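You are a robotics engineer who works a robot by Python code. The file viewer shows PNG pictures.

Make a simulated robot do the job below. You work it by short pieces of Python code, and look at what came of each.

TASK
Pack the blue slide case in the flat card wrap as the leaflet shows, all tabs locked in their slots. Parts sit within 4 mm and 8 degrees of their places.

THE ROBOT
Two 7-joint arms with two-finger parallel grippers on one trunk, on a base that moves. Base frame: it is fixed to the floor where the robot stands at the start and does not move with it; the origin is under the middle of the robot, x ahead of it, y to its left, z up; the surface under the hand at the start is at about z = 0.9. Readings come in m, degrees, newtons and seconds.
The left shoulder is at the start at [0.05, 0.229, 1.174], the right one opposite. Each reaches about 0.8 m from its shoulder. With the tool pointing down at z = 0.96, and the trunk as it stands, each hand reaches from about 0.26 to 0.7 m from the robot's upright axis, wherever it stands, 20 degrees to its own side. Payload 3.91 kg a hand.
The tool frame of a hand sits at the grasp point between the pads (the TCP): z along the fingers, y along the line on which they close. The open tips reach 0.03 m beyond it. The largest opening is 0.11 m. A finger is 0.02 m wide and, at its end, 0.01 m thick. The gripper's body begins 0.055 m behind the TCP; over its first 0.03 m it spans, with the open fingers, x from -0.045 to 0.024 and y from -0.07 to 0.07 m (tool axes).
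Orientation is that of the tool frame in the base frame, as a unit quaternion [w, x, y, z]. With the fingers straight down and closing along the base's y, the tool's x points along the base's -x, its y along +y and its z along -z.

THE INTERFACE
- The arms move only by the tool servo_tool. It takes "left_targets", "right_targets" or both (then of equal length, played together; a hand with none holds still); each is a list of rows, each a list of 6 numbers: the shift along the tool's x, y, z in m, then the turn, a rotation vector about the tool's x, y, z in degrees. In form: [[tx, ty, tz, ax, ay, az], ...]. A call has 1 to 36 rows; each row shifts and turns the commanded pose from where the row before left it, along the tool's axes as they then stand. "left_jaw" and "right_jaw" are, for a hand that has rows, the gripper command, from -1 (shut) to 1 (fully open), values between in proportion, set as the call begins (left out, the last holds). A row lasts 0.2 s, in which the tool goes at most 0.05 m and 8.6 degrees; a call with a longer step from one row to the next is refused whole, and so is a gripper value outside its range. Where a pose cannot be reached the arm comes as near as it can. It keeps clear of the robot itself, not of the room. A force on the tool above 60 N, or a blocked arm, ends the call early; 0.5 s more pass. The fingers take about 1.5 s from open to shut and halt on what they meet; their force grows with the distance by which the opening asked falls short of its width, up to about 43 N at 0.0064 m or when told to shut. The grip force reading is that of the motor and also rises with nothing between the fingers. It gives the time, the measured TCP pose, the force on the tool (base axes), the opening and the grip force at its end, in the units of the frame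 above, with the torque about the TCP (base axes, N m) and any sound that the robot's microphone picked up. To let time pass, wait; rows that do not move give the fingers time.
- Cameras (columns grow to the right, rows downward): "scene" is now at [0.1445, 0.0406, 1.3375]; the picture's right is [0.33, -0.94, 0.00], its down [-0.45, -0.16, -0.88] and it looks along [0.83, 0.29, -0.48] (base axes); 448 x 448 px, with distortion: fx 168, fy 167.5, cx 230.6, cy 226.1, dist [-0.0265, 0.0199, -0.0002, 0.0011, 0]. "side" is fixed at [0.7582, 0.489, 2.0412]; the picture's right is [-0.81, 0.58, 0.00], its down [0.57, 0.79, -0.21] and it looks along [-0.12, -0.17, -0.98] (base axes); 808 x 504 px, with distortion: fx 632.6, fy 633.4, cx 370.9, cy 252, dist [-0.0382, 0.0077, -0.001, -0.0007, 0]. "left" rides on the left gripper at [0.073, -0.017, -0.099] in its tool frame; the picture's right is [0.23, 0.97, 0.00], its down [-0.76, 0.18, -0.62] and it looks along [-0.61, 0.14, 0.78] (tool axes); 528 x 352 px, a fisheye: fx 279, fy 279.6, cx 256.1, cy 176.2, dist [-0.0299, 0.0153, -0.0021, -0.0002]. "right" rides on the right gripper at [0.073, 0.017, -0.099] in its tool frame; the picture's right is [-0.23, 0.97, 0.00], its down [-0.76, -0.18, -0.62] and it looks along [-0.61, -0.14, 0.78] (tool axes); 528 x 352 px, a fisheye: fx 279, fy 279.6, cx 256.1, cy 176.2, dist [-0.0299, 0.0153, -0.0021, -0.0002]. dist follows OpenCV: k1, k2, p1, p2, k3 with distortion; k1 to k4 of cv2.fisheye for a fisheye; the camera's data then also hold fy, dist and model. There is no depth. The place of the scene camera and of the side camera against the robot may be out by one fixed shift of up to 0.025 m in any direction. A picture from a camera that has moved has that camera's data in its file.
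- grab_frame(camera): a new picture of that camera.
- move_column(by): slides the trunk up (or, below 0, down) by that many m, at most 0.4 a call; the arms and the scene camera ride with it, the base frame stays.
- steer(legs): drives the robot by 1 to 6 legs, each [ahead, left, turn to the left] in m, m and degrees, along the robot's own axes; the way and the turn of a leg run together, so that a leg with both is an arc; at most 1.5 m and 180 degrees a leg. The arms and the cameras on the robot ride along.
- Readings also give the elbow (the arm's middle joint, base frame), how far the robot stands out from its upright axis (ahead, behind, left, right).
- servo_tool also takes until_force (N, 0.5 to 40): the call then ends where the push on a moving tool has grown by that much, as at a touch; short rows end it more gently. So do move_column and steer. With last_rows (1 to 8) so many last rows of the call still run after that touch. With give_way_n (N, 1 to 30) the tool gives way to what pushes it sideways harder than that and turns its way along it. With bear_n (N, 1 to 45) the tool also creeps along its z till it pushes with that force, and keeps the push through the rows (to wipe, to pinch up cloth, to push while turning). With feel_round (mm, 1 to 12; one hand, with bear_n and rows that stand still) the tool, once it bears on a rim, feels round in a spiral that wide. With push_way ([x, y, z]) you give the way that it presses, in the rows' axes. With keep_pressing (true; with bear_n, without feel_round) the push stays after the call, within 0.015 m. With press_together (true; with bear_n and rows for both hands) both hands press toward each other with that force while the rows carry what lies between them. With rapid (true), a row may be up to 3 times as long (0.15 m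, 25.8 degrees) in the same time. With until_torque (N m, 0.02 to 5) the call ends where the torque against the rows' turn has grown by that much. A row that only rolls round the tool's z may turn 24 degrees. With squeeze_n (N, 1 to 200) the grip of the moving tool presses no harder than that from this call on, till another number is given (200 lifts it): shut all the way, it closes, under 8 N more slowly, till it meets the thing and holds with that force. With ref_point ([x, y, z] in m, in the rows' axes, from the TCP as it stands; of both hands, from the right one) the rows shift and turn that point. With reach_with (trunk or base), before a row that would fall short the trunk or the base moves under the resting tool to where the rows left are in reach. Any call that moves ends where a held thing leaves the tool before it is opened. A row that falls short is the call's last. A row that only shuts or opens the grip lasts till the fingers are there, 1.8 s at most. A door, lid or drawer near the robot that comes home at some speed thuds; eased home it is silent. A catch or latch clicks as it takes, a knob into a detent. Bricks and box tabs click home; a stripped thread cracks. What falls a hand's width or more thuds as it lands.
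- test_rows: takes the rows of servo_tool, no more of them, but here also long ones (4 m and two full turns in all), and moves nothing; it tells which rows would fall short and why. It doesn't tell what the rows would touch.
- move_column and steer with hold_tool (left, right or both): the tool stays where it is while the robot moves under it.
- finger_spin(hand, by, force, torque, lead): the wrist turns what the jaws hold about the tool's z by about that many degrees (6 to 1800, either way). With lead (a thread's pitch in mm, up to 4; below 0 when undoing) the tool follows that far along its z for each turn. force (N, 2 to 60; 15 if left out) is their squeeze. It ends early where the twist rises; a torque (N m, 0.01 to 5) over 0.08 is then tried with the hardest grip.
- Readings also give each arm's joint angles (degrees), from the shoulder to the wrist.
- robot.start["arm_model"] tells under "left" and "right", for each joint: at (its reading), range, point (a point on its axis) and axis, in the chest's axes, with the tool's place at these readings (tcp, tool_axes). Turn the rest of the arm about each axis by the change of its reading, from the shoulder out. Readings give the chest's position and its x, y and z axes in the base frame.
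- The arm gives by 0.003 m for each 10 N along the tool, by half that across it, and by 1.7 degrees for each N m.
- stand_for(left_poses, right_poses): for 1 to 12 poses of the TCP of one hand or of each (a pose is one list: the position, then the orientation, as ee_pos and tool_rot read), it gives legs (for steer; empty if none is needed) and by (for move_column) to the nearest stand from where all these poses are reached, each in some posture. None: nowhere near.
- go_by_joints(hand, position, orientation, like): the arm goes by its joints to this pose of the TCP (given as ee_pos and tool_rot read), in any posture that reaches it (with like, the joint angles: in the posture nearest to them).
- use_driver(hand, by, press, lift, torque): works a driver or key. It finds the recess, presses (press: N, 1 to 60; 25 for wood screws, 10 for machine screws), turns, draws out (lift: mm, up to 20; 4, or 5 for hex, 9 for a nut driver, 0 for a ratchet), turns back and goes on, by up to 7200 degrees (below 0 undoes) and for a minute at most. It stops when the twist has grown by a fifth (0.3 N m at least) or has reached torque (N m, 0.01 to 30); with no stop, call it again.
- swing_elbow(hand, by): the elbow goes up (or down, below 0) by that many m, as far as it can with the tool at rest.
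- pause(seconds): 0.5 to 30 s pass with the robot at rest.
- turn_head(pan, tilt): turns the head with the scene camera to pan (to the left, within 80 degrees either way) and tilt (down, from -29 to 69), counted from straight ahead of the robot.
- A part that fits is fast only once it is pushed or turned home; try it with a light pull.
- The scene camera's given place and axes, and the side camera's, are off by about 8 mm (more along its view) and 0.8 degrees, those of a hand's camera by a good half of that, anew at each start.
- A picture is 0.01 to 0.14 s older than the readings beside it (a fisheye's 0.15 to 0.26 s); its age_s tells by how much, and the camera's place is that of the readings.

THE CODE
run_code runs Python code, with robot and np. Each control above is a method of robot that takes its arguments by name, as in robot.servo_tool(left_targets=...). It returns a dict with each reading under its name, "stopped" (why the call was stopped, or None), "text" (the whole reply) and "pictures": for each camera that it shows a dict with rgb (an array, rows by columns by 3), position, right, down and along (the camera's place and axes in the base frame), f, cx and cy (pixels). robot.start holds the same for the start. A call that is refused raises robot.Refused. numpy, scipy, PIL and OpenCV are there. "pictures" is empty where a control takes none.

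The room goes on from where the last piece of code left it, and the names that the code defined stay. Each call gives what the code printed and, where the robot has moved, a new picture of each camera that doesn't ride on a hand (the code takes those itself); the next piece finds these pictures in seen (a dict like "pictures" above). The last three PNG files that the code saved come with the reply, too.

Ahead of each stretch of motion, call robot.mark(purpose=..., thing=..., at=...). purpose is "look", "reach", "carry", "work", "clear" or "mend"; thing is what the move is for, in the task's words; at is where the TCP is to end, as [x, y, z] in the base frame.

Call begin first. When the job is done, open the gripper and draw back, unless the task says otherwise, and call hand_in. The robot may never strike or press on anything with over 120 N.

Request:
begin()

```text
The code runs in /workdir/runs/start0.
clock: 0.0
left_ee_pos: [0.3359, 0.3936, 1.1523]
left_tool_rot: [0.0, -0.001, 1.0, 0.0]
left_ft_force: [-0.8, -0.2, 0.4]
left_torque: [0.02, 0.01, 0.0]
left_finger_gap: 0.1099
left_grasp_force: 0.0
left_joint angles: [5.6, 118.5, 8.2, 113.0, 121.6, -91.0, 24.0]
left_elbow: [0.0563, 0.5022, 1.3244]
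right_ee_pos: [0.3984, -0.321, 1.2008]
right_tool_rot: [0.0, -0.001, 1.0, 0.0]
right_ft_force: [-0.5, 0.0, 0.2]
right_torque: [0.04, 0.02, 0.0]
right_finger_gap: 0.1099
right_grasp_force: 0.0
right_joint angles: [120.2, 61.8, -87.8, 100.5, -69.2, 115.2, -136.3]
right_elbow: [0.1901, -0.4903, 1.2588]
trunk travel left (down, up): [-0.394, 0.109]
robot x, y, heading: [0.0013, -0.0022, 0.3]
stands out: [0.447, 0.295, 0.572, 0.556]
chest position: [0.0002, 0.0008, 1.1738]
chest axes: [[1.0, 0.0, 0.0], [0.0, 1.0, 0.0], [0.0, 0.0, 1.0]]
head pan, tilt: [19.4, 28.6]
at 0 s; pictures: scene, side
```

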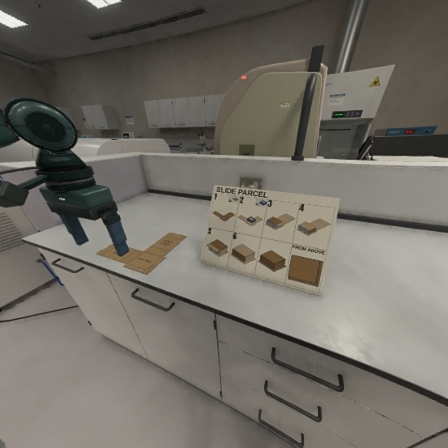

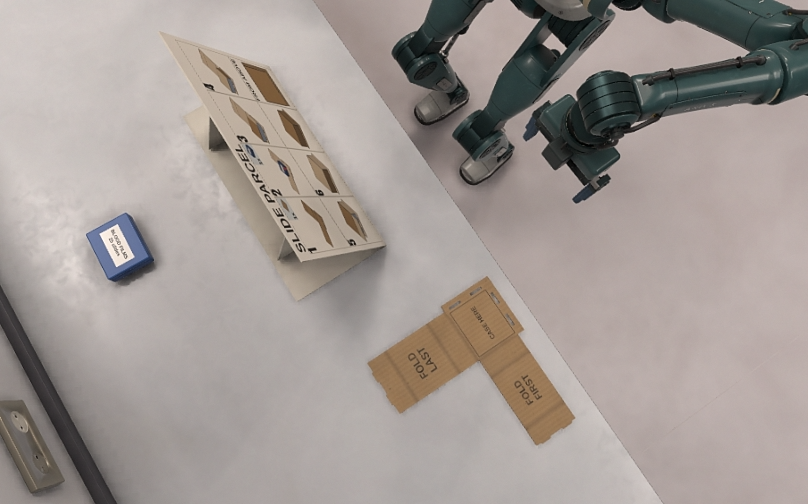

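```python
import cv2, os
from PIL import Image
print(os.getcwd())
print(robot.start.keys())
P=robot.start['pictures']
for k,v in P.items():
    print(k,{a:(b if a!='rgb' else b.shape) for a,b in v.items()})
def save(img,name,box=None,s=1):
    im=img if box is None else img[box[1]:box[3],box[0]:box[2]]
    im=cv2.resize(im,None,fx=s,fy=s,interpolation=cv2.INTER_CUBIC)
    Image.fromarray(im).save(name)
save(P['scene']['rgb'],'a.png',(190,175,350,305),6)
save(P['side']['rgb'],'b.png',(350,260,600,460),4)
print(robot.start['arm_model'])
l=robot.grab_frame(camera='left'); print(l.keys())
r=robot.grab_frame(camera='right')
save(np.vstack([l['pictures']['left']['rgb'],r['pictures']['right']['rgb']]),'c.png',None,1.5)
```

```text
/workdir/runs/start0
dict_keys(['stopped', 'text', 'clock', 'left_ee_pos', 'left_tool_rot', 'left_ft_force', 'left_torque', 'left_finger_gap', 'left_grasp_force', 'left_joint angles', 'left_elbow', 'right_ee_pos', 'right_tool_rot', 'right_ft_force', 'right_torque', 'right_finger_gap', 'right_grasp_force', 'right_joint angles', 'right_elbow', 'trunk travel left (down, up)', 'robot x, y, heading', 'stands out', 'chest position', 'chest axes', 'head pan, tilt', 'pictures', 'arm_model'])
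scene {'position': array([0.1445, 0.0406, 1.3375]), 'right': array([ 0.3326, -0.9431,  0.    ]), 'down': array([-0.4517, -0.1593, -0.8778]), 'along': array([ 0.8278,  0.292 , -0.479 ]), 'f': 168.0, 'cx': 230.6, 'cy': 226.1, 'fy': 167.5, 'dist': array([-0.0265,  0.0199, -0.0002,  0.0011,  0.    ]), 'model': 'radial', 'age_s': 0.083, 'rgb': (448, 448, 3)}
right {'position': array([ 0.324 , -0.3038,  1.3005]), 'right': array([ 0.2276,  0.9737, -0.0014]), 'down': array([ 0.7614, -0.1771,  0.6236]), 'along': array([ 0.607 , -0.143 , -0.7818]), 'f': 279.0, 'cx': 256.1, 'cy': 176.2, 'fy': 279.6, 'dist': array([-0.0299,  0.0153, -0.0021, -0.0002]), 'model': 'fisheye', 'age_s': 0.225, 'rgb': (352, 528, 3)}
left {'position': array([0.2618, 0.377 , 1.2494]), 'right': array([-2.297e-01,  9.732e-01, -3.000e-04]), 'down': array([0.7607, 0.1798, 0.6238]), 'along': array([ 0.6072,  0.1429, -0.7816]), 'f': 279.0, 'cx': 256.1, 'cy': 176.2, 'fy': 279.6, 'dist': array([-0.0299,  0.0153, -0.0021, -0.0002]), 'model': 'fisheye', 'age_s': 0.216, 'rgb': (352, 528, 3)}
side {'position': array([0.7582, 0.489 , 2.0412]), 'right': array([-0.8126,  0.5828,  0.    ]), 'down': array([ 0.5694,  0.7939, -0.2136]), 'along': array([-0.1245, -0.1736, -0.9769]), 'f': 632.6, 'cx': 370.9, 'cy': 252.0, 'fy': 633.4, 'dist': array([-0.0382,  0.0077, -0.001 , -0.0007,  0.    ]), 'model': 'radial', 'age_s': 0.089, 'rgb': (504, 808, 3)}
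{'left': {'at': [5.55, 118.51, 8.22, 112.97, 121.58, -91.0, 24.0], 'range': [[-66.0, 170.0], [-23.0, 147.0], [-147.0, 147.0], [2.0, 144.0], [-164.0, 164.0], [-115.0, 115.0], [-172.0, 172.0]], 'point': [[0.05, 0.1646, 0.0], [0.05, 0.229, 0.0], [0.0457, 0.3107, 0.0442], [0.0551, 0.5, 0.1517], [0.1496, 0.4767, 0.1639], [0.336, 0.394, 0.1675], [0.336, 0.3939, 0.1125]], 'axis': [[0.0, -1.0, 0.0], [0.9953, 0.0, 0.0968], [0.0462, -0.8788, -0.475], [0.2264, 0.4724, -0.8518], [-0.9138, 0.4058, -0.0179], [-0.4059, -0.9139, 0.0001], [-0.0003, 0.0003, 1.0]], 'slides': [False, False, False, False, False, False, False], 'tcp': [0.3361, 0.3939, -0.0225], 'tool_axes': [[-1.0, -0.0009, -0.0003], [-0.0009, 1.0, -0.0003], [0.0003, -0.0003, -1.0]]}, 'right': {'at': [120.2, 61.8, -87.77, 100.51, -69.24, 115.16, -136.31], 'range': [[-66.0, 170.0], [-23.0, 147.0], [-147.0, 147.0], [2.0, 144.0], [-164.0, 164.0], [-115.0, 115.0], [-172.0, 172.0]], 'point': [[0.05, -0.1646, 0.0], [0.05, -0.229, 0.0], [0.088, -0.311, 0.0221], [0.1915, -0.4928, 0.0832], [0.265, -0.4483, 0.1305], [0.3986, -0.3208, 0.2172], [0.3986, -0.3208, 0.1622]], 'axis': [[0.0, -1.0, 0.0], [0.5029, 0.0, -0.8643], [0.4085, -0.8813, 0.2377], [-0.5322, -0.0184, 0.8464], [0.6545, 0.6251, 0.4252], [-0.6907, 0.7232, 0.0001], [0.0, 0.0001, -1.0]], 'slides': [False, False, False, False, False, False, False], 'tcp': [0.3986, -0.3208, 0.0272], 'tool_axes': [[-1.0, 0.0001, 0.0], [0.0001, 1.0, 0.0001], [0.0, 0.0001, -1.0]]}}
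dict_keys(['stopped', 'text', 'taken', 'pictures'])
at 0 s; pictures: a.png, b.png, c.png
```

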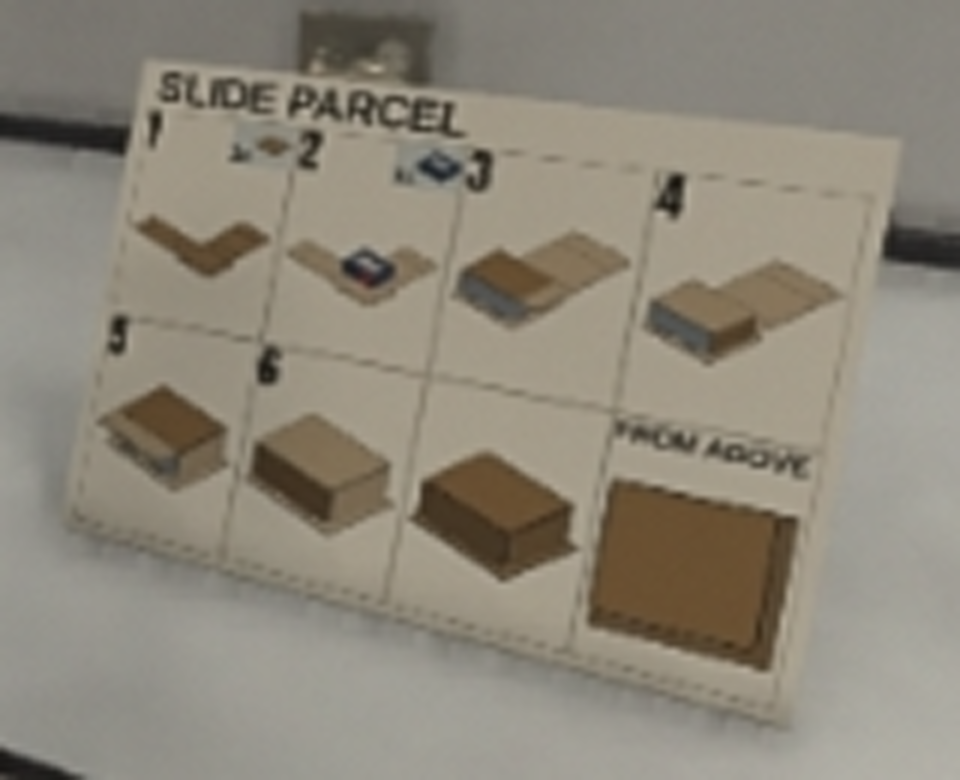

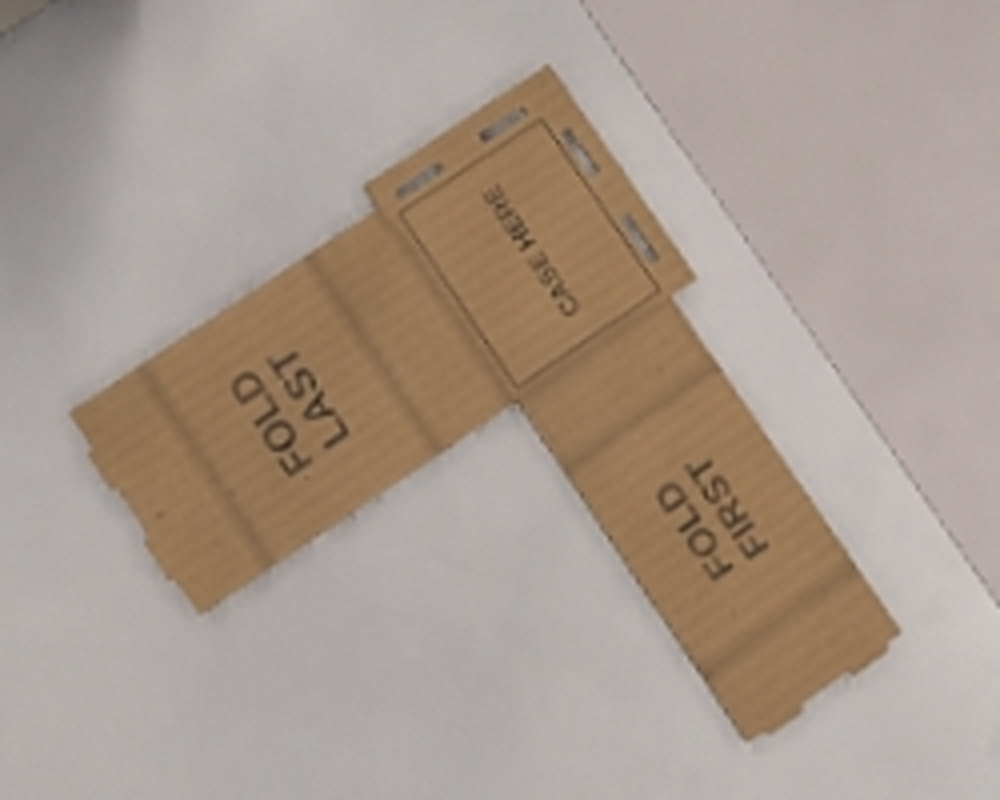

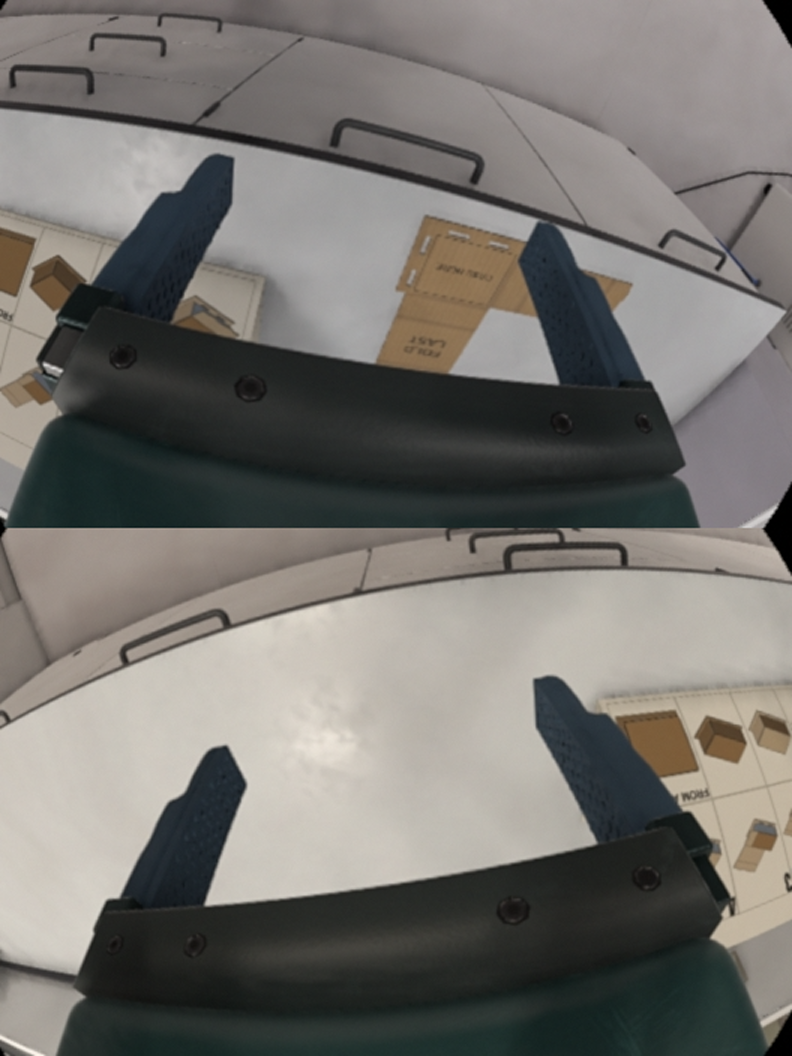

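```python
from scipy.spatial.transform import Rotation as Rot
np.set_printoptions(precision=4,suppress=True)
def Kof(c): return np.array([[c['f'],0,c['cx']],[0,c['fy'],c['cy']],[0,0,1.]])
def Rc(c): return np.array([c['right'],c['down'],c['along']])
def ray(c,uv):
    uv=np.array(uv,float).reshape(-1,1,2)
    if c['model']=='fisheye': n=cv2.fisheye.undistortPoints(uv,Kof(c),np.array(c['dist'],float))
    else: n=cv2.undistortPoints(uv,Kof(c),np.array(c['dist'],float))
    n=n.reshape(-1,2); d=np.c_[n,np.ones(len(n))]@Rc(c)
    return d/np.linalg.norm(d,axis=1,keepdims=True)
def onz(c,uv,z):
    d=ray(c,uv); p=np.array(c['position']); t=(z-p[2])/d[:,2]
    return p+d*t[:,None]
def proj(c,X):
    X=np.array(X,float).reshape(-1,3); Y=(X-np.array(c['position']))@Rc(c).T
    if c['model']=='fisheye':
        r=np.hypot(Y[:,0],Y[:,1]); th=np.arctan2(r,Y[:,2]); k=c['dist']
        td=th*(1+k[0]*th**2+k[1]*th**4+k[2]*th**6+k[3]*th**8); s=td/np.maximum(r,1e-9)
        return np.c_[c['f']*Y[:,0]*s+c['cx'],c['fy']*Y[:,1]*s+c['cy']]
    x=Y[:,0]/Y[:,2];y=Y[:,1]/Y[:,2];k1,k2,p1,p2,k3=c['dist'];r2=x*x+y*y
    q=1+k1*r2+k2*r2**2+k3*r2**3
    return np.c_[c['f']*(x*q+2*p1*x*y+p2*(r2+2*x*x))+c['cx'],c['fy']*(y*q+p1*(r2+2*y*y)+2*p2*x*y)+c['cy']]
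def tri(*cu):
    A=np.zeros((3,3));b=np.zeros(3)
    for c,uv in cu:
        d=ray(c,uv)[0];M=np.eye(3)-np.outer(d,d);A+=M;b+=M@np.array(c['position'])
    X=np.linalg.solve(A,b)
    return X,[np.linalg.norm(np.cross(X-np.array(c['position']),ray(c,uv)[0])) for c,uv in cu]
S0=P['side']
pts={'corner':(548,65),'c2':(364,186),'c3':(696,277),'inner':(518,402),'L1':(70,412),'L2':(203,612),'F1':(748,742),'F2':(901,630),
'o1':(541,119),'o2':(402,211),'o3':(518,386),'o4':(658,293),'e1':(583,3),'e2':(997,600)}
for k,(u,v) in pts.items():
    print(k,onz(S0,[(u+.5)/4-.5+350,(v+.5)/4-.5+260],0.9))
L0=l['pictures']['left']
save(L0['rgb'],'a.png',(240,130,440,260),5)
save(S0['rgb'],'b.png',(70,195,170,295),8)
save(P['scene']['rgb'],'c.png',(85,220,205,290),8)
print(onz(S0,[(87,233),(127,213),(152,260),(112,281)],0.93))
print(onz(S0,[(385,246),(299,299),(186,116)],0.9))
```

```text
corner [[0.4663 0.4464 0.9   ]]
c2 [[0.5685 0.4416 0.9   ]]
c3 [[0.4715 0.5622 0.9   ]]
inner [[0.5708 0.5592 0.9   ]]
L1 [[0.7356 0.446  0.9   ]]
L2 [[0.7387 0.5506 0.9   ]]
F1 [[0.5786 0.7344 0.9   ]]
F2 [[0.4943 0.7369 0.9   ]]
o1 [[0.4843 0.4643 0.9   ]]
o2 [[0.5613 0.4607 0.9   ]]
o3 [[0.5665 0.5536 0.9   ]]
o4 [[0.4899 0.5578 0.9   ]]
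e1 [[0.4354 0.4329 0.9   ]]
e2 [[0.4516 0.7521 0.9   ]]
[[ 1.0164 -0.0385  0.93  ]
 [ 0.9371 -0.028   0.93  ]
 [ 0.9454  0.074   0.93  ]
 [ 1.0242  0.0647  0.93  ]]
[[ 0.5849  0.2922  0.9   ]
 [ 0.7699  0.281   0.9   ]
 [ 0.7474 -0.1431  0.9   ]]
at 0 s; pictures: a.png, b.png, c.png
```

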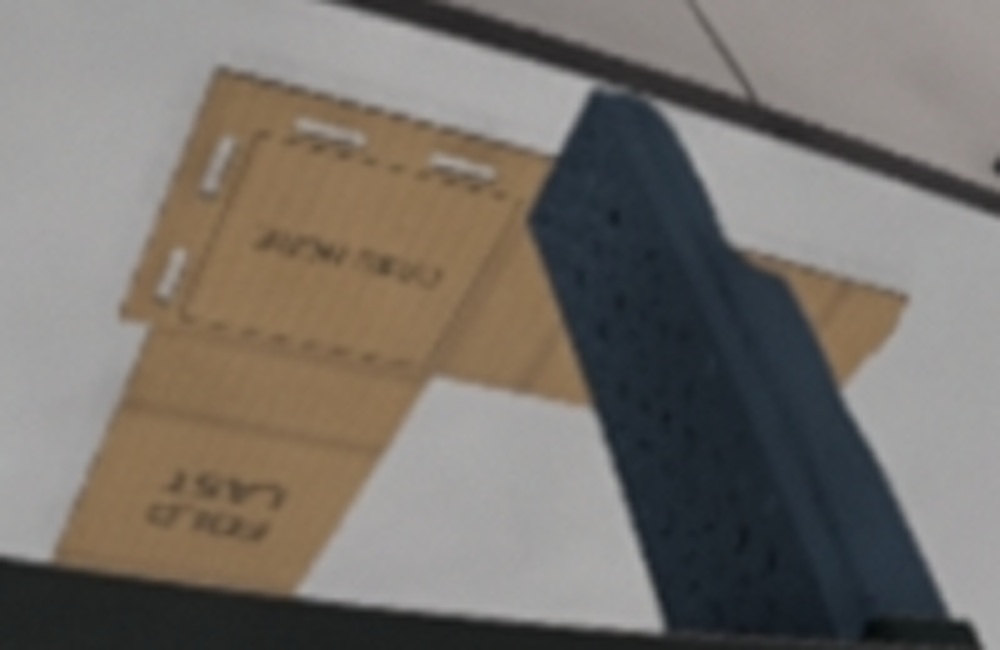

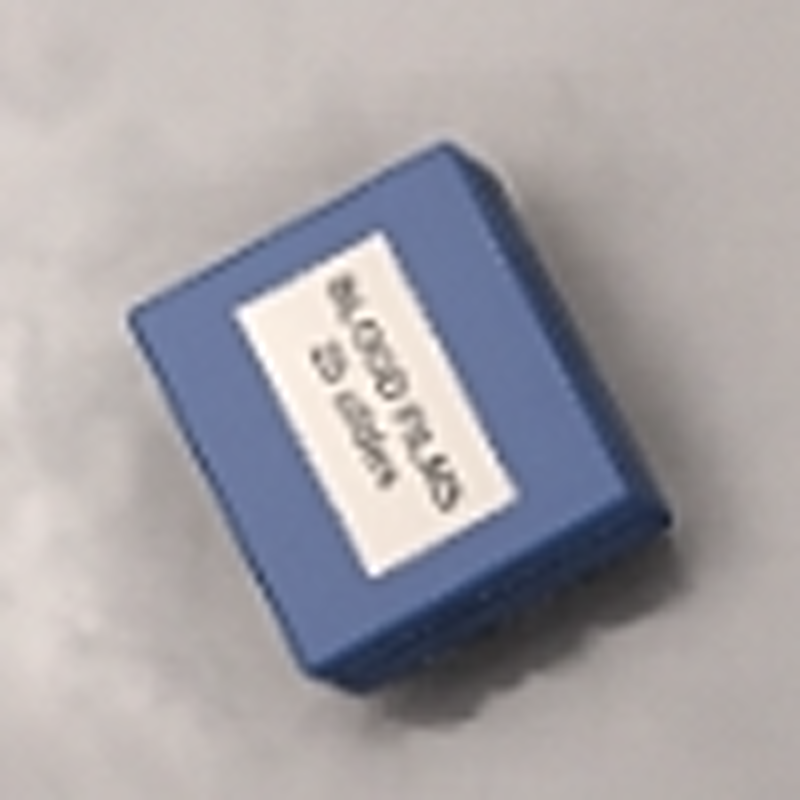

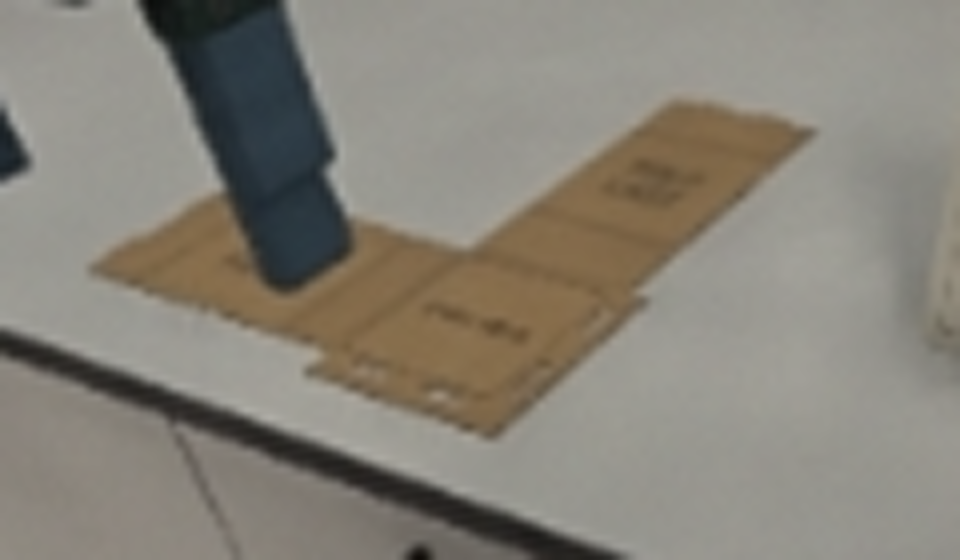

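```python
C0=P['scene']
def un(u,v,box,s): return ((u+.5)/s-.5+box[0],(v+.5)/s-.5+box[1])
bl=(190,175)
print('leaf TL',tri((C0,un(146,60,bl,6)),(S0,(300,261))))
print('leaf TR',tri((C0,un(902,138,bl,6)),(S0,(161,32))))
print('leaf BL',tri((C0,un(62,528,bl,6)),(S0,(385,246))))
print('leaf BR',tri((C0,un(785,722,bl,6)),(S0,(272,66))))
bs=(350,260);bL=(240,130);bc=(85,220)
for n,a,b,c in [('corner',(548,65),(220,68),(495,437)),('c2',(364,186),(120,317),(648,299)),('inner',(518,402),(430,374),(470,250)),('F2',(901,630),(908,296),(90,268))]:
    print(n,tri((S0,un(*a,bs,4)),(L0,un(*b,bL,5))),tri((S0,un(*a,bs,4)),(C0,un(*c,bc,8))),onz(L0,[un(*b,bL,5)],.9),onz(C0,[un(*c,bc,8)],.9))
print('L1',tri((S0,un(70,412,bs,4)),(C0,un(817,130,bc,8))),onz(C0,[un(817,130,bc,8)],.9))
print('feet',onz(S0,[(416,118),(463,180)],0.03),'knee',onz(S0,[(393,55),(455,138)],0.45))
print('edge',onz(S0,[(314,0),(662,503)],0.9),'back',onz(S0,[(0,287),(116,503)],0.9))
def quat(R):
    q=Rot.from_matrix(R).as_quat(); return [q[3],q[0],q[1],q[2]]
def mat(q): return Rot.from_quat([q[1],q[2],q[3],q[0]]).as_matrix()
RD=np.diag([-1.,1,-1])
def Rz(a): return Rot.from_euler('z',a,degrees=True).as_matrix()
def Ry(a): return Rot.from_euler('y',a,degrees=True).as_matrix()
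def Rx(a): return Rot.from_euler('x',a,degrees=True).as_matrix()
for t in (0,20,40):
  for h in ('left','right'):
    print(t,h,robot.stand_for(**{h+'_poses':[[0.98,0.02,0.935]+quat(Rz(-7)@Ry(-t)@RD)]}))
save(S0['rgb'],'a.png',(380,0,808,230),2.4)
save(C0['rgb'],'b.png',None,2.2)
```

```text
leaf TL (array([0.7295, 0.3001, 1.1736]), [np.float64(0.013844324690940607), np.float64(0.01384432469094049)])
leaf TR (array([ 0.7091, -0.1172,  1.1778]), [np.float64(0.009723810500914459), np.float64(0.009723810500914557)])
leaf BL (array([0.579 , 0.3046, 0.9097]), [np.float64(0.013083616355001354), np.float64(0.013083616355001326)])
leaf BR (array([ 0.5555, -0.1094,  0.922 ]), [np.float64(0.01100278721871597), np.float64(0.011002787218715771)])
corner (array([0.464 , 0.4557, 0.904 ]), [np.float64(0.009782960341819408), np.float64(0.009782960341819242)]) (array([0.4604, 0.454 , 0.9088]), [np.float64(0.010861192784642568), np.float64(0.010861192784642502)]) [[0.4634 0.4661 0.9   ]] [[0.4602 0.4718 0.9   ]]
c2 (array([0.5662, 0.4513, 0.9022]), [np.float64(0.009994125239960348), np.float64(0.009994125239960154)]) (array([0.5618, 0.4508, 0.9095]), [np.float64(0.012093566855129807), np.float64(0.012093566855129672)]) [[0.5655 0.4615 0.9   ]] [[0.5637 0.4701 0.9   ]]
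inner (array([0.5674, 0.5668, 0.9033]), [np.float64(0.008661116794343431), np.float64(0.00866111679434337)]) (array([0.5636, 0.5667, 0.9087]), [np.float64(0.01159201926594493), np.float64(0.011592019265944768)]) [[0.5674 0.577  0.9   ]] [[0.5654 0.5877 0.9   ]]
F2 (array([0.4899, 0.7415, 0.9065]), [np.float64(0.007990835900636463), np.float64(0.007990835900636643)]) (array([0.486 , 0.7425, 0.907 ]), [np.float64(0.011583047547553668), np.float64(0.011583047547553635)]) [[0.4904 0.7566 0.9   ]] [[0.4852 0.7663 0.9   ]]
L1 (array([0.7279, 0.457 , 0.9108]), [np.float64(0.01318197105672377), np.float64(0.013181971056723682)]) [[0.7342 0.478  0.9   ]]
feet [[ 0.1037 -0.1589  0.03  ]
 [ 0.1084  0.1112  0.03  ]] knee [[ 0.1803 -0.2115  0.45  ]
 [ 0.1895  0.0836  0.45  ]]
edge [[ 0.4014 -0.2069  0.9   ]
 [ 0.4629  0.9383  0.9   ]] back [[ 1.2077 -0.0587  0.9   ]
 [ 1.2256  0.3897  0.9   ]]
0 left {'stopped': None, 'text': 'legs: None\nby: None', 'legs': None, 'by': None, 'pictures': {}}
0 right {'stopped': None, 'text': 'legs: None\nby: None', 'legs': None, 'by': None, 'pictures': {}}
20 left {'stopped': None, 'text': 'legs: None\nby: None', 'legs': None, 'by': None, 'pictures': {}}
20 right {'stopped': None, 'text': 'legs: None\nby: None', 'legs': None, 'by': None, 'pictures': {}}
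40 left {'stopped': None, 'text': 'legs: [[0.075, 0.0, 0.0], [0.0, 0.0, -60.0]]\nby: -0.1', 'legs': [[0.075, 0.0, 0.0], [0.0, 0.0, -60.0]], 'by': -0.1, 'pictures': {}}
40 right {'stopped': None, 'text': 'legs: [[0.075, 0.075, 0.0], [0.0, 0.0, 60.0]]\nby: -0.1', 'legs': [[0.075, 0.075, 0.0], [0.0, 0.0, 60.0]], 'by': -0.1, 'pictures': {}}
at 0 s; pictures: scene, side, a.png, b.png
```

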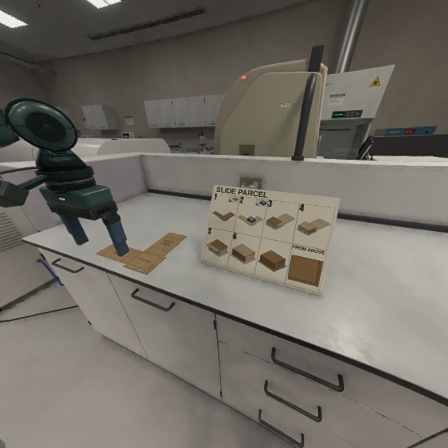

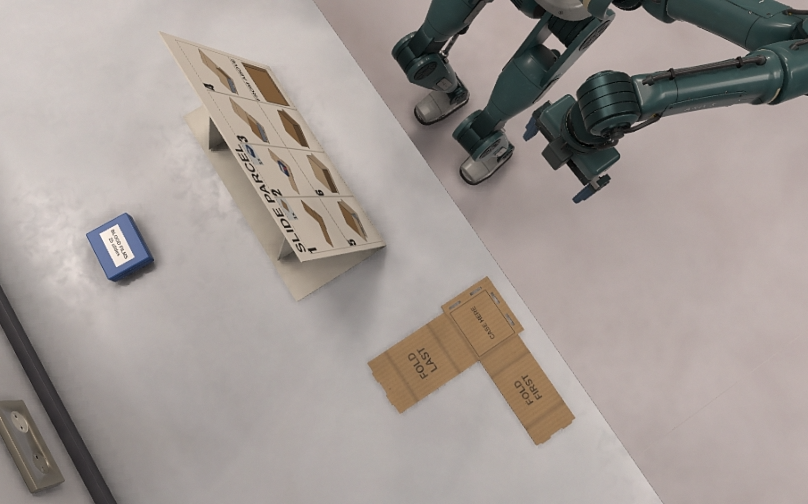

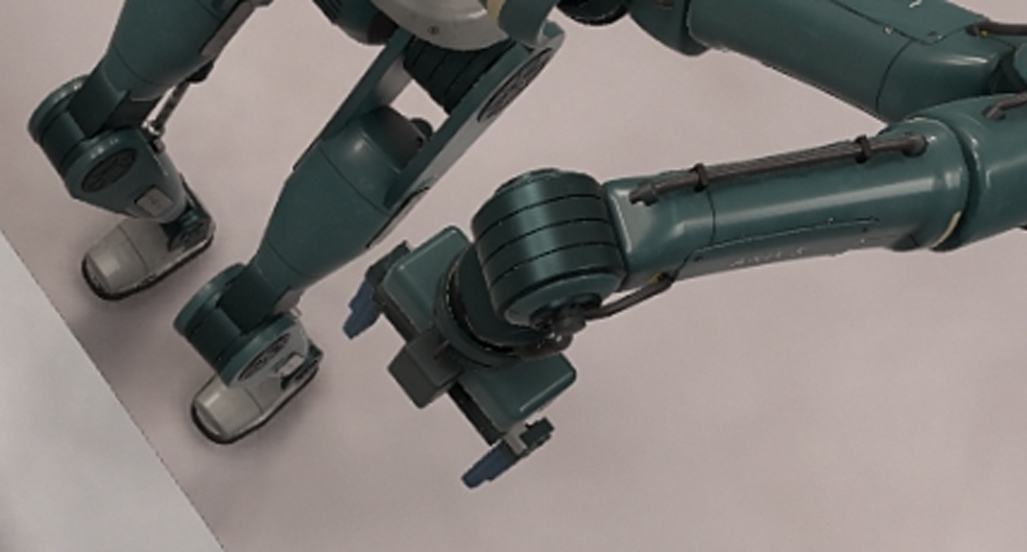

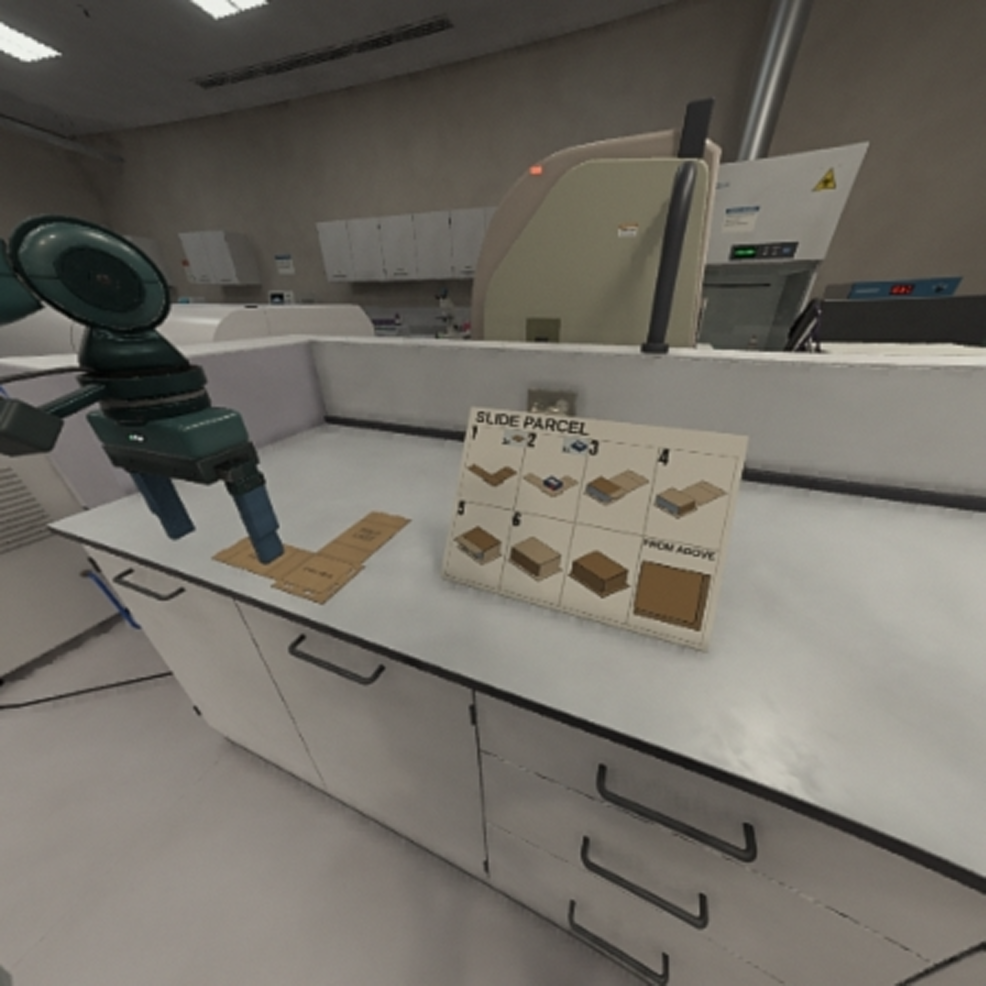

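```python
def avg(cam,n=6):
    fr=[robot.grab_frame(camera=cam)['pictures'][cam] for i in range(n)]
    c=dict(fr[-1]); c['rgb']=np.mean([f['rgb'] for f in fr],0).round().astype(np.uint8); return c
Sa=avg('side');Ca=avg('scene');La=avg('left');Ra=avg('right')
def rect(c,O,ex,ey,w,h,res):
    u,v=np.meshgrid(np.arange(int(w/res))*res,np.arange(int(h/res))*res)
    X=np.array(O)+u.reshape(-1,1)*np.array(ex)+v.reshape(-1,1)*np.array(ey)
    p=proj(c,X).astype(np.float32).reshape(u.shape+(2,))
    return cv2.remap(c['rgb'],p[...,0],p[...,1],cv2.INTER_CUBIC)
H=cv2.getPerspectiveTransform(np.float32([(300,261),(161,32),(272,66),(385,246)]),np.float32([(0,0),(1260,0),(1260,900),(0,900)]))
Image.fromarray(cv2.warpPerspective(Sa['rgb'],H,(1260,900),flags=cv2.INTER_CUBIC)).save('a.png')
save(Ca['rgb'],'b.png',(205,190,300,240),12)
save(Ra['rgb'][::-1,::-1],'c.png',(0,80,140,250),6)
```

```text
at 0 s; pictures: a.png, b.png, c.png
```

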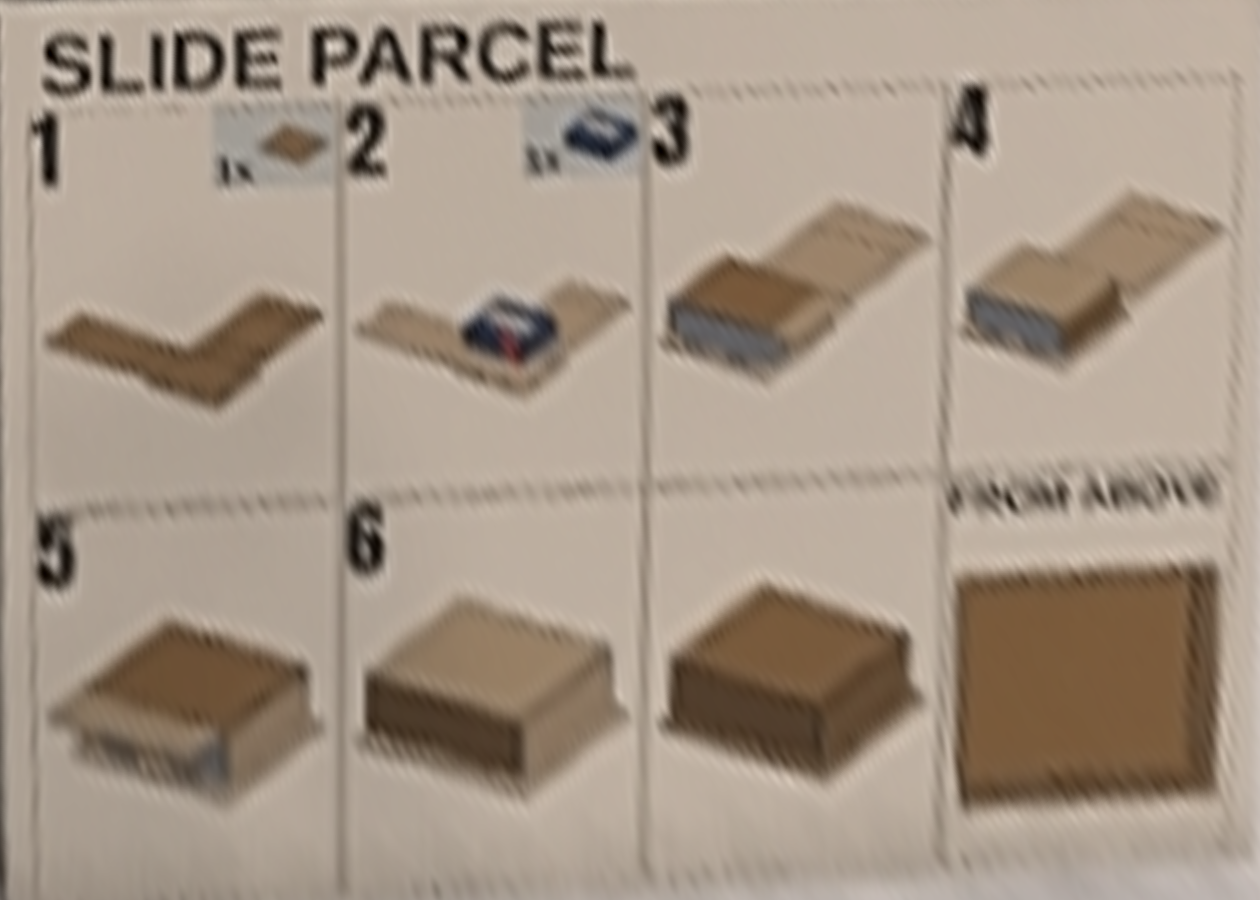

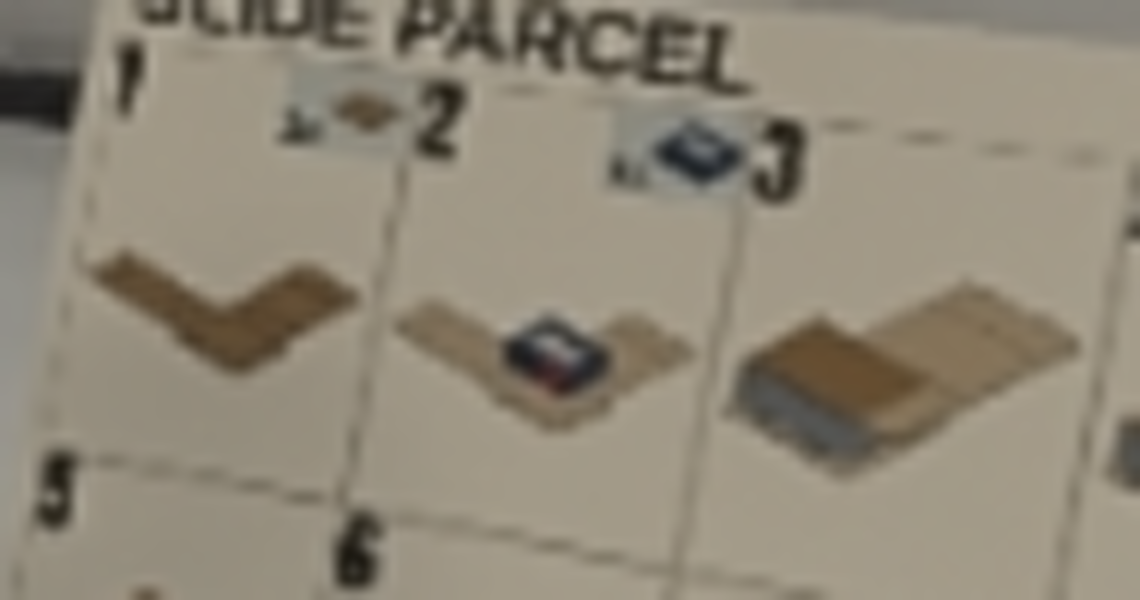

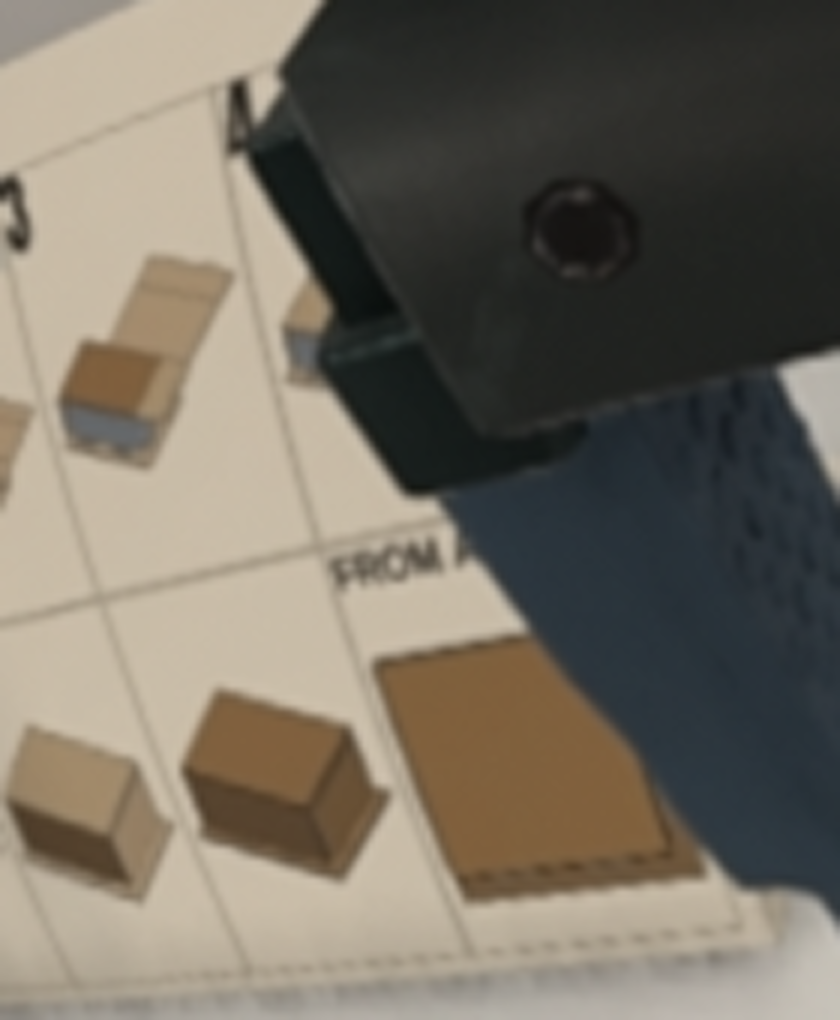

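```python
from scipy.optimize import least_squares
AM=robot.start['arm_model']
def fk(h,q):
    m=AM[h];R=np.eye(3);t=np.zeros(3);pts=[]
    for i in range(7):
        p=np.array(m['point'][i]);a=np.array(m['axis'][i]);a=a/np.linalg.norm(a)
        pts.append(R@p+t)
        Ri=Rot.from_rotvec(a*np.radians(q[i]-m['at'][i])).as_matrix()
        t=R@(p-Ri@p)+t;R=R@Ri
    return R@np.array(m['tcp'])+t,R@np.array(m['tool_axes']).T,np.array(pts)
def ik(h,p,R,q0,chest,head,w=1e-4,elbow=None):
    Rb=Rz(head);pl=Rb.T@(np.array(p)-chest);Rl=Rb.T@R
    rg=np.array(AM[h]['range']);lo=rg[:,0]+3;hi=rg[:,1]-3;q0=np.clip(q0,lo+.01,hi-.01)
    def f(q):
        a,b,c=fk(h,q)
        e=[a-pl,0.2*Rot.from_matrix(b@Rl.T).as_rotvec(),w*np.radians(q-q0)]
        if elbow is not None: e.append([0.01*(c[3][2]-elbow)])
        return np.concatenate(e)
    s=least_squares(f,q0,bounds=(lo,hi),x_scale=50,max_nfev=60)
    a,b,c=fk(h,s.x)
    return s.x,np.linalg.norm(s.fun[:6]),c@Rb.T+chest
def segd(a,b,c,d):
    s=np.linspace(0,1,40)[:,None];A=a+(b-a)*s;B=c+(d-c)*s
    return np.linalg.norm(A[:,None]-B[None],axis=2).min()
LT=np.array([[0.7295,0.31,1.176],[0.709,-0.11,1.176]])
qR=np.array(robot.start['right_joint angles']);qL=np.array(robot.start['left_joint angles'])
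for bx,by,hd in [(0.15,0.15,60),(0.15,0.2,45),(0.17,0.15,60),(0.13,0.1,75),(0.2,0.2,35)]:
  for t in (10,20,30):
    q,e,c=ik('right',[0.965,0.038,0.945],Rz(-7)@Ry(-t)@RD,qR,np.array([bx,by,1.28]),hd,elbow=0.3)
    print(bx,by,hd,t,q.round(),round(e,4),c[1],c[3],round(segd(c[3],c[5],*LT),3),round(segd(c[1],c[3],*LT),3))
Sc=dict(Sa);Sc['position']=Sa['position']+np.array([-0.003,0.0195,0])
yaw=-2.6;ex=Rz(yaw)[:,0];ey=Rz(yaw)[:,1]
W0=np.array([0.5225,0.5286,0.903])
im=rect(Sc,W0+0.24*ex+0.25*ey,-ey,-ex,0.34,0.32,0.0003333)
Image.fromarray(im).save('a.png')
im=rect(Sc,np.array([1.08,0.14,0.935]),[0,-1,0],[-1,0,0],0.2,0.2,0.00025)
Image.fromarray(im).save('b.png')
```

```text
0.15 0.15 60 10 [  97.   79. -144.   45.  -56.   51. -156.] 0.0 [0.3733 0.0788 1.28  ] [ 0.6712 -0.0093  1.2722] 0.064 0.105
0.15 0.15 60 20 [ 106.   87. -144.   59.  -83.   43. -138.] 0.0 [0.3733 0.0788 1.28  ] [ 0.6567 -0.0483  1.2723] 0.053 0.111
0.15 0.15 60 30 [ -36.  100.  -16.   69.  -94.   26. -115.] 0.0004 [0.3733 0.0788 1.28  ] [ 0.6605 -0.0369  1.3063] 0.058 0.14
0.15 0.2 45 10 [  84.   54. -144.   25.  -37.   55. -167.] 0.0001 [0.3473 0.0734 1.28  ] [0.653  0.0319 1.2437] 0.04 0.092
0.15 0.2 45 20 [  94.   63. -144.   47.  -61.   39. -149.] 0.0 [0.3473 0.0734 1.28  ] [ 0.6466 -0.0099  1.2747] 0.05 0.119
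0.15 0.2 45 30 [  98.   68. -144.   59.  -89.   30. -126.] 0.0 [0.3473 0.0734 1.28  ] [ 0.6385 -0.0349  1.2809] 0.04 0.128
0.17 0.15 60 10 [ 105.   85. -144.   55.  -70.   51. -148.] 0.0 [0.3933 0.0788 1.28  ] [ 0.6803 -0.0401  1.2743] 0.069 0.103
0.17 0.15 60 20 [ -36.  102.  -18.   67.  -70.   32. -135.] 0.0001 [0.3933 0.0788 1.28  ] [ 0.6818 -0.031   1.3152] 0.083 0.143
0.17 0.15 60 30 [ -24.  101.  -30.   75. -101.   25. -105.] 0.0001 [0.3933 0.0788 1.28  ] [ 0.6765 -0.0426  1.3199] 0.07 0.148
0.13 0.1 75 10 [ -37.   93.  -28.   39.  -33.   48. -166.] 0.0001 [0.3641 0.089  1.28  ] [0.6687 0.0276 1.2764] 0.066 0.111
0.13 0.1 75 20 [ -25.  101.  -52.   55.  -24.   27. -164.] 0.0 [0.3641 0.089  1.28  ] [0.6687 0.0382 1.3149] 0.077 0.147
0.13 0.1 75 30 [ -20.  104.  -59.   65.  -48.   11. -139.] 0.0 [0.3641 0.089  1.28  ] [0.6665 0.038  1.33  ] 0.068 0.162
0.2 0.2 35 10 [  94.   49. -144.   45.  -52.   50. -153.] 0.0 [0.3723 0.0411 1.28  ] [ 0.6766 -0.0218  1.2771] 0.069 0.108
0.2 0.2 35 20 [  98.   54. -144.   59.  -74.   38. -134.] 0.0 [0.3723 0.0411 1.28  ] [ 0.6694 -0.0494  1.2906] 0.067 0.122
0.2 0.2 35 30 [  99.   58. -144.   69. -101.   33. -111.] 0.0 [0.3723 0.0411 1.28  ] [ 0.6631 -0.0675  1.2929] 0.054 0.126
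at 0 s; pictures: a.png, b.png
```

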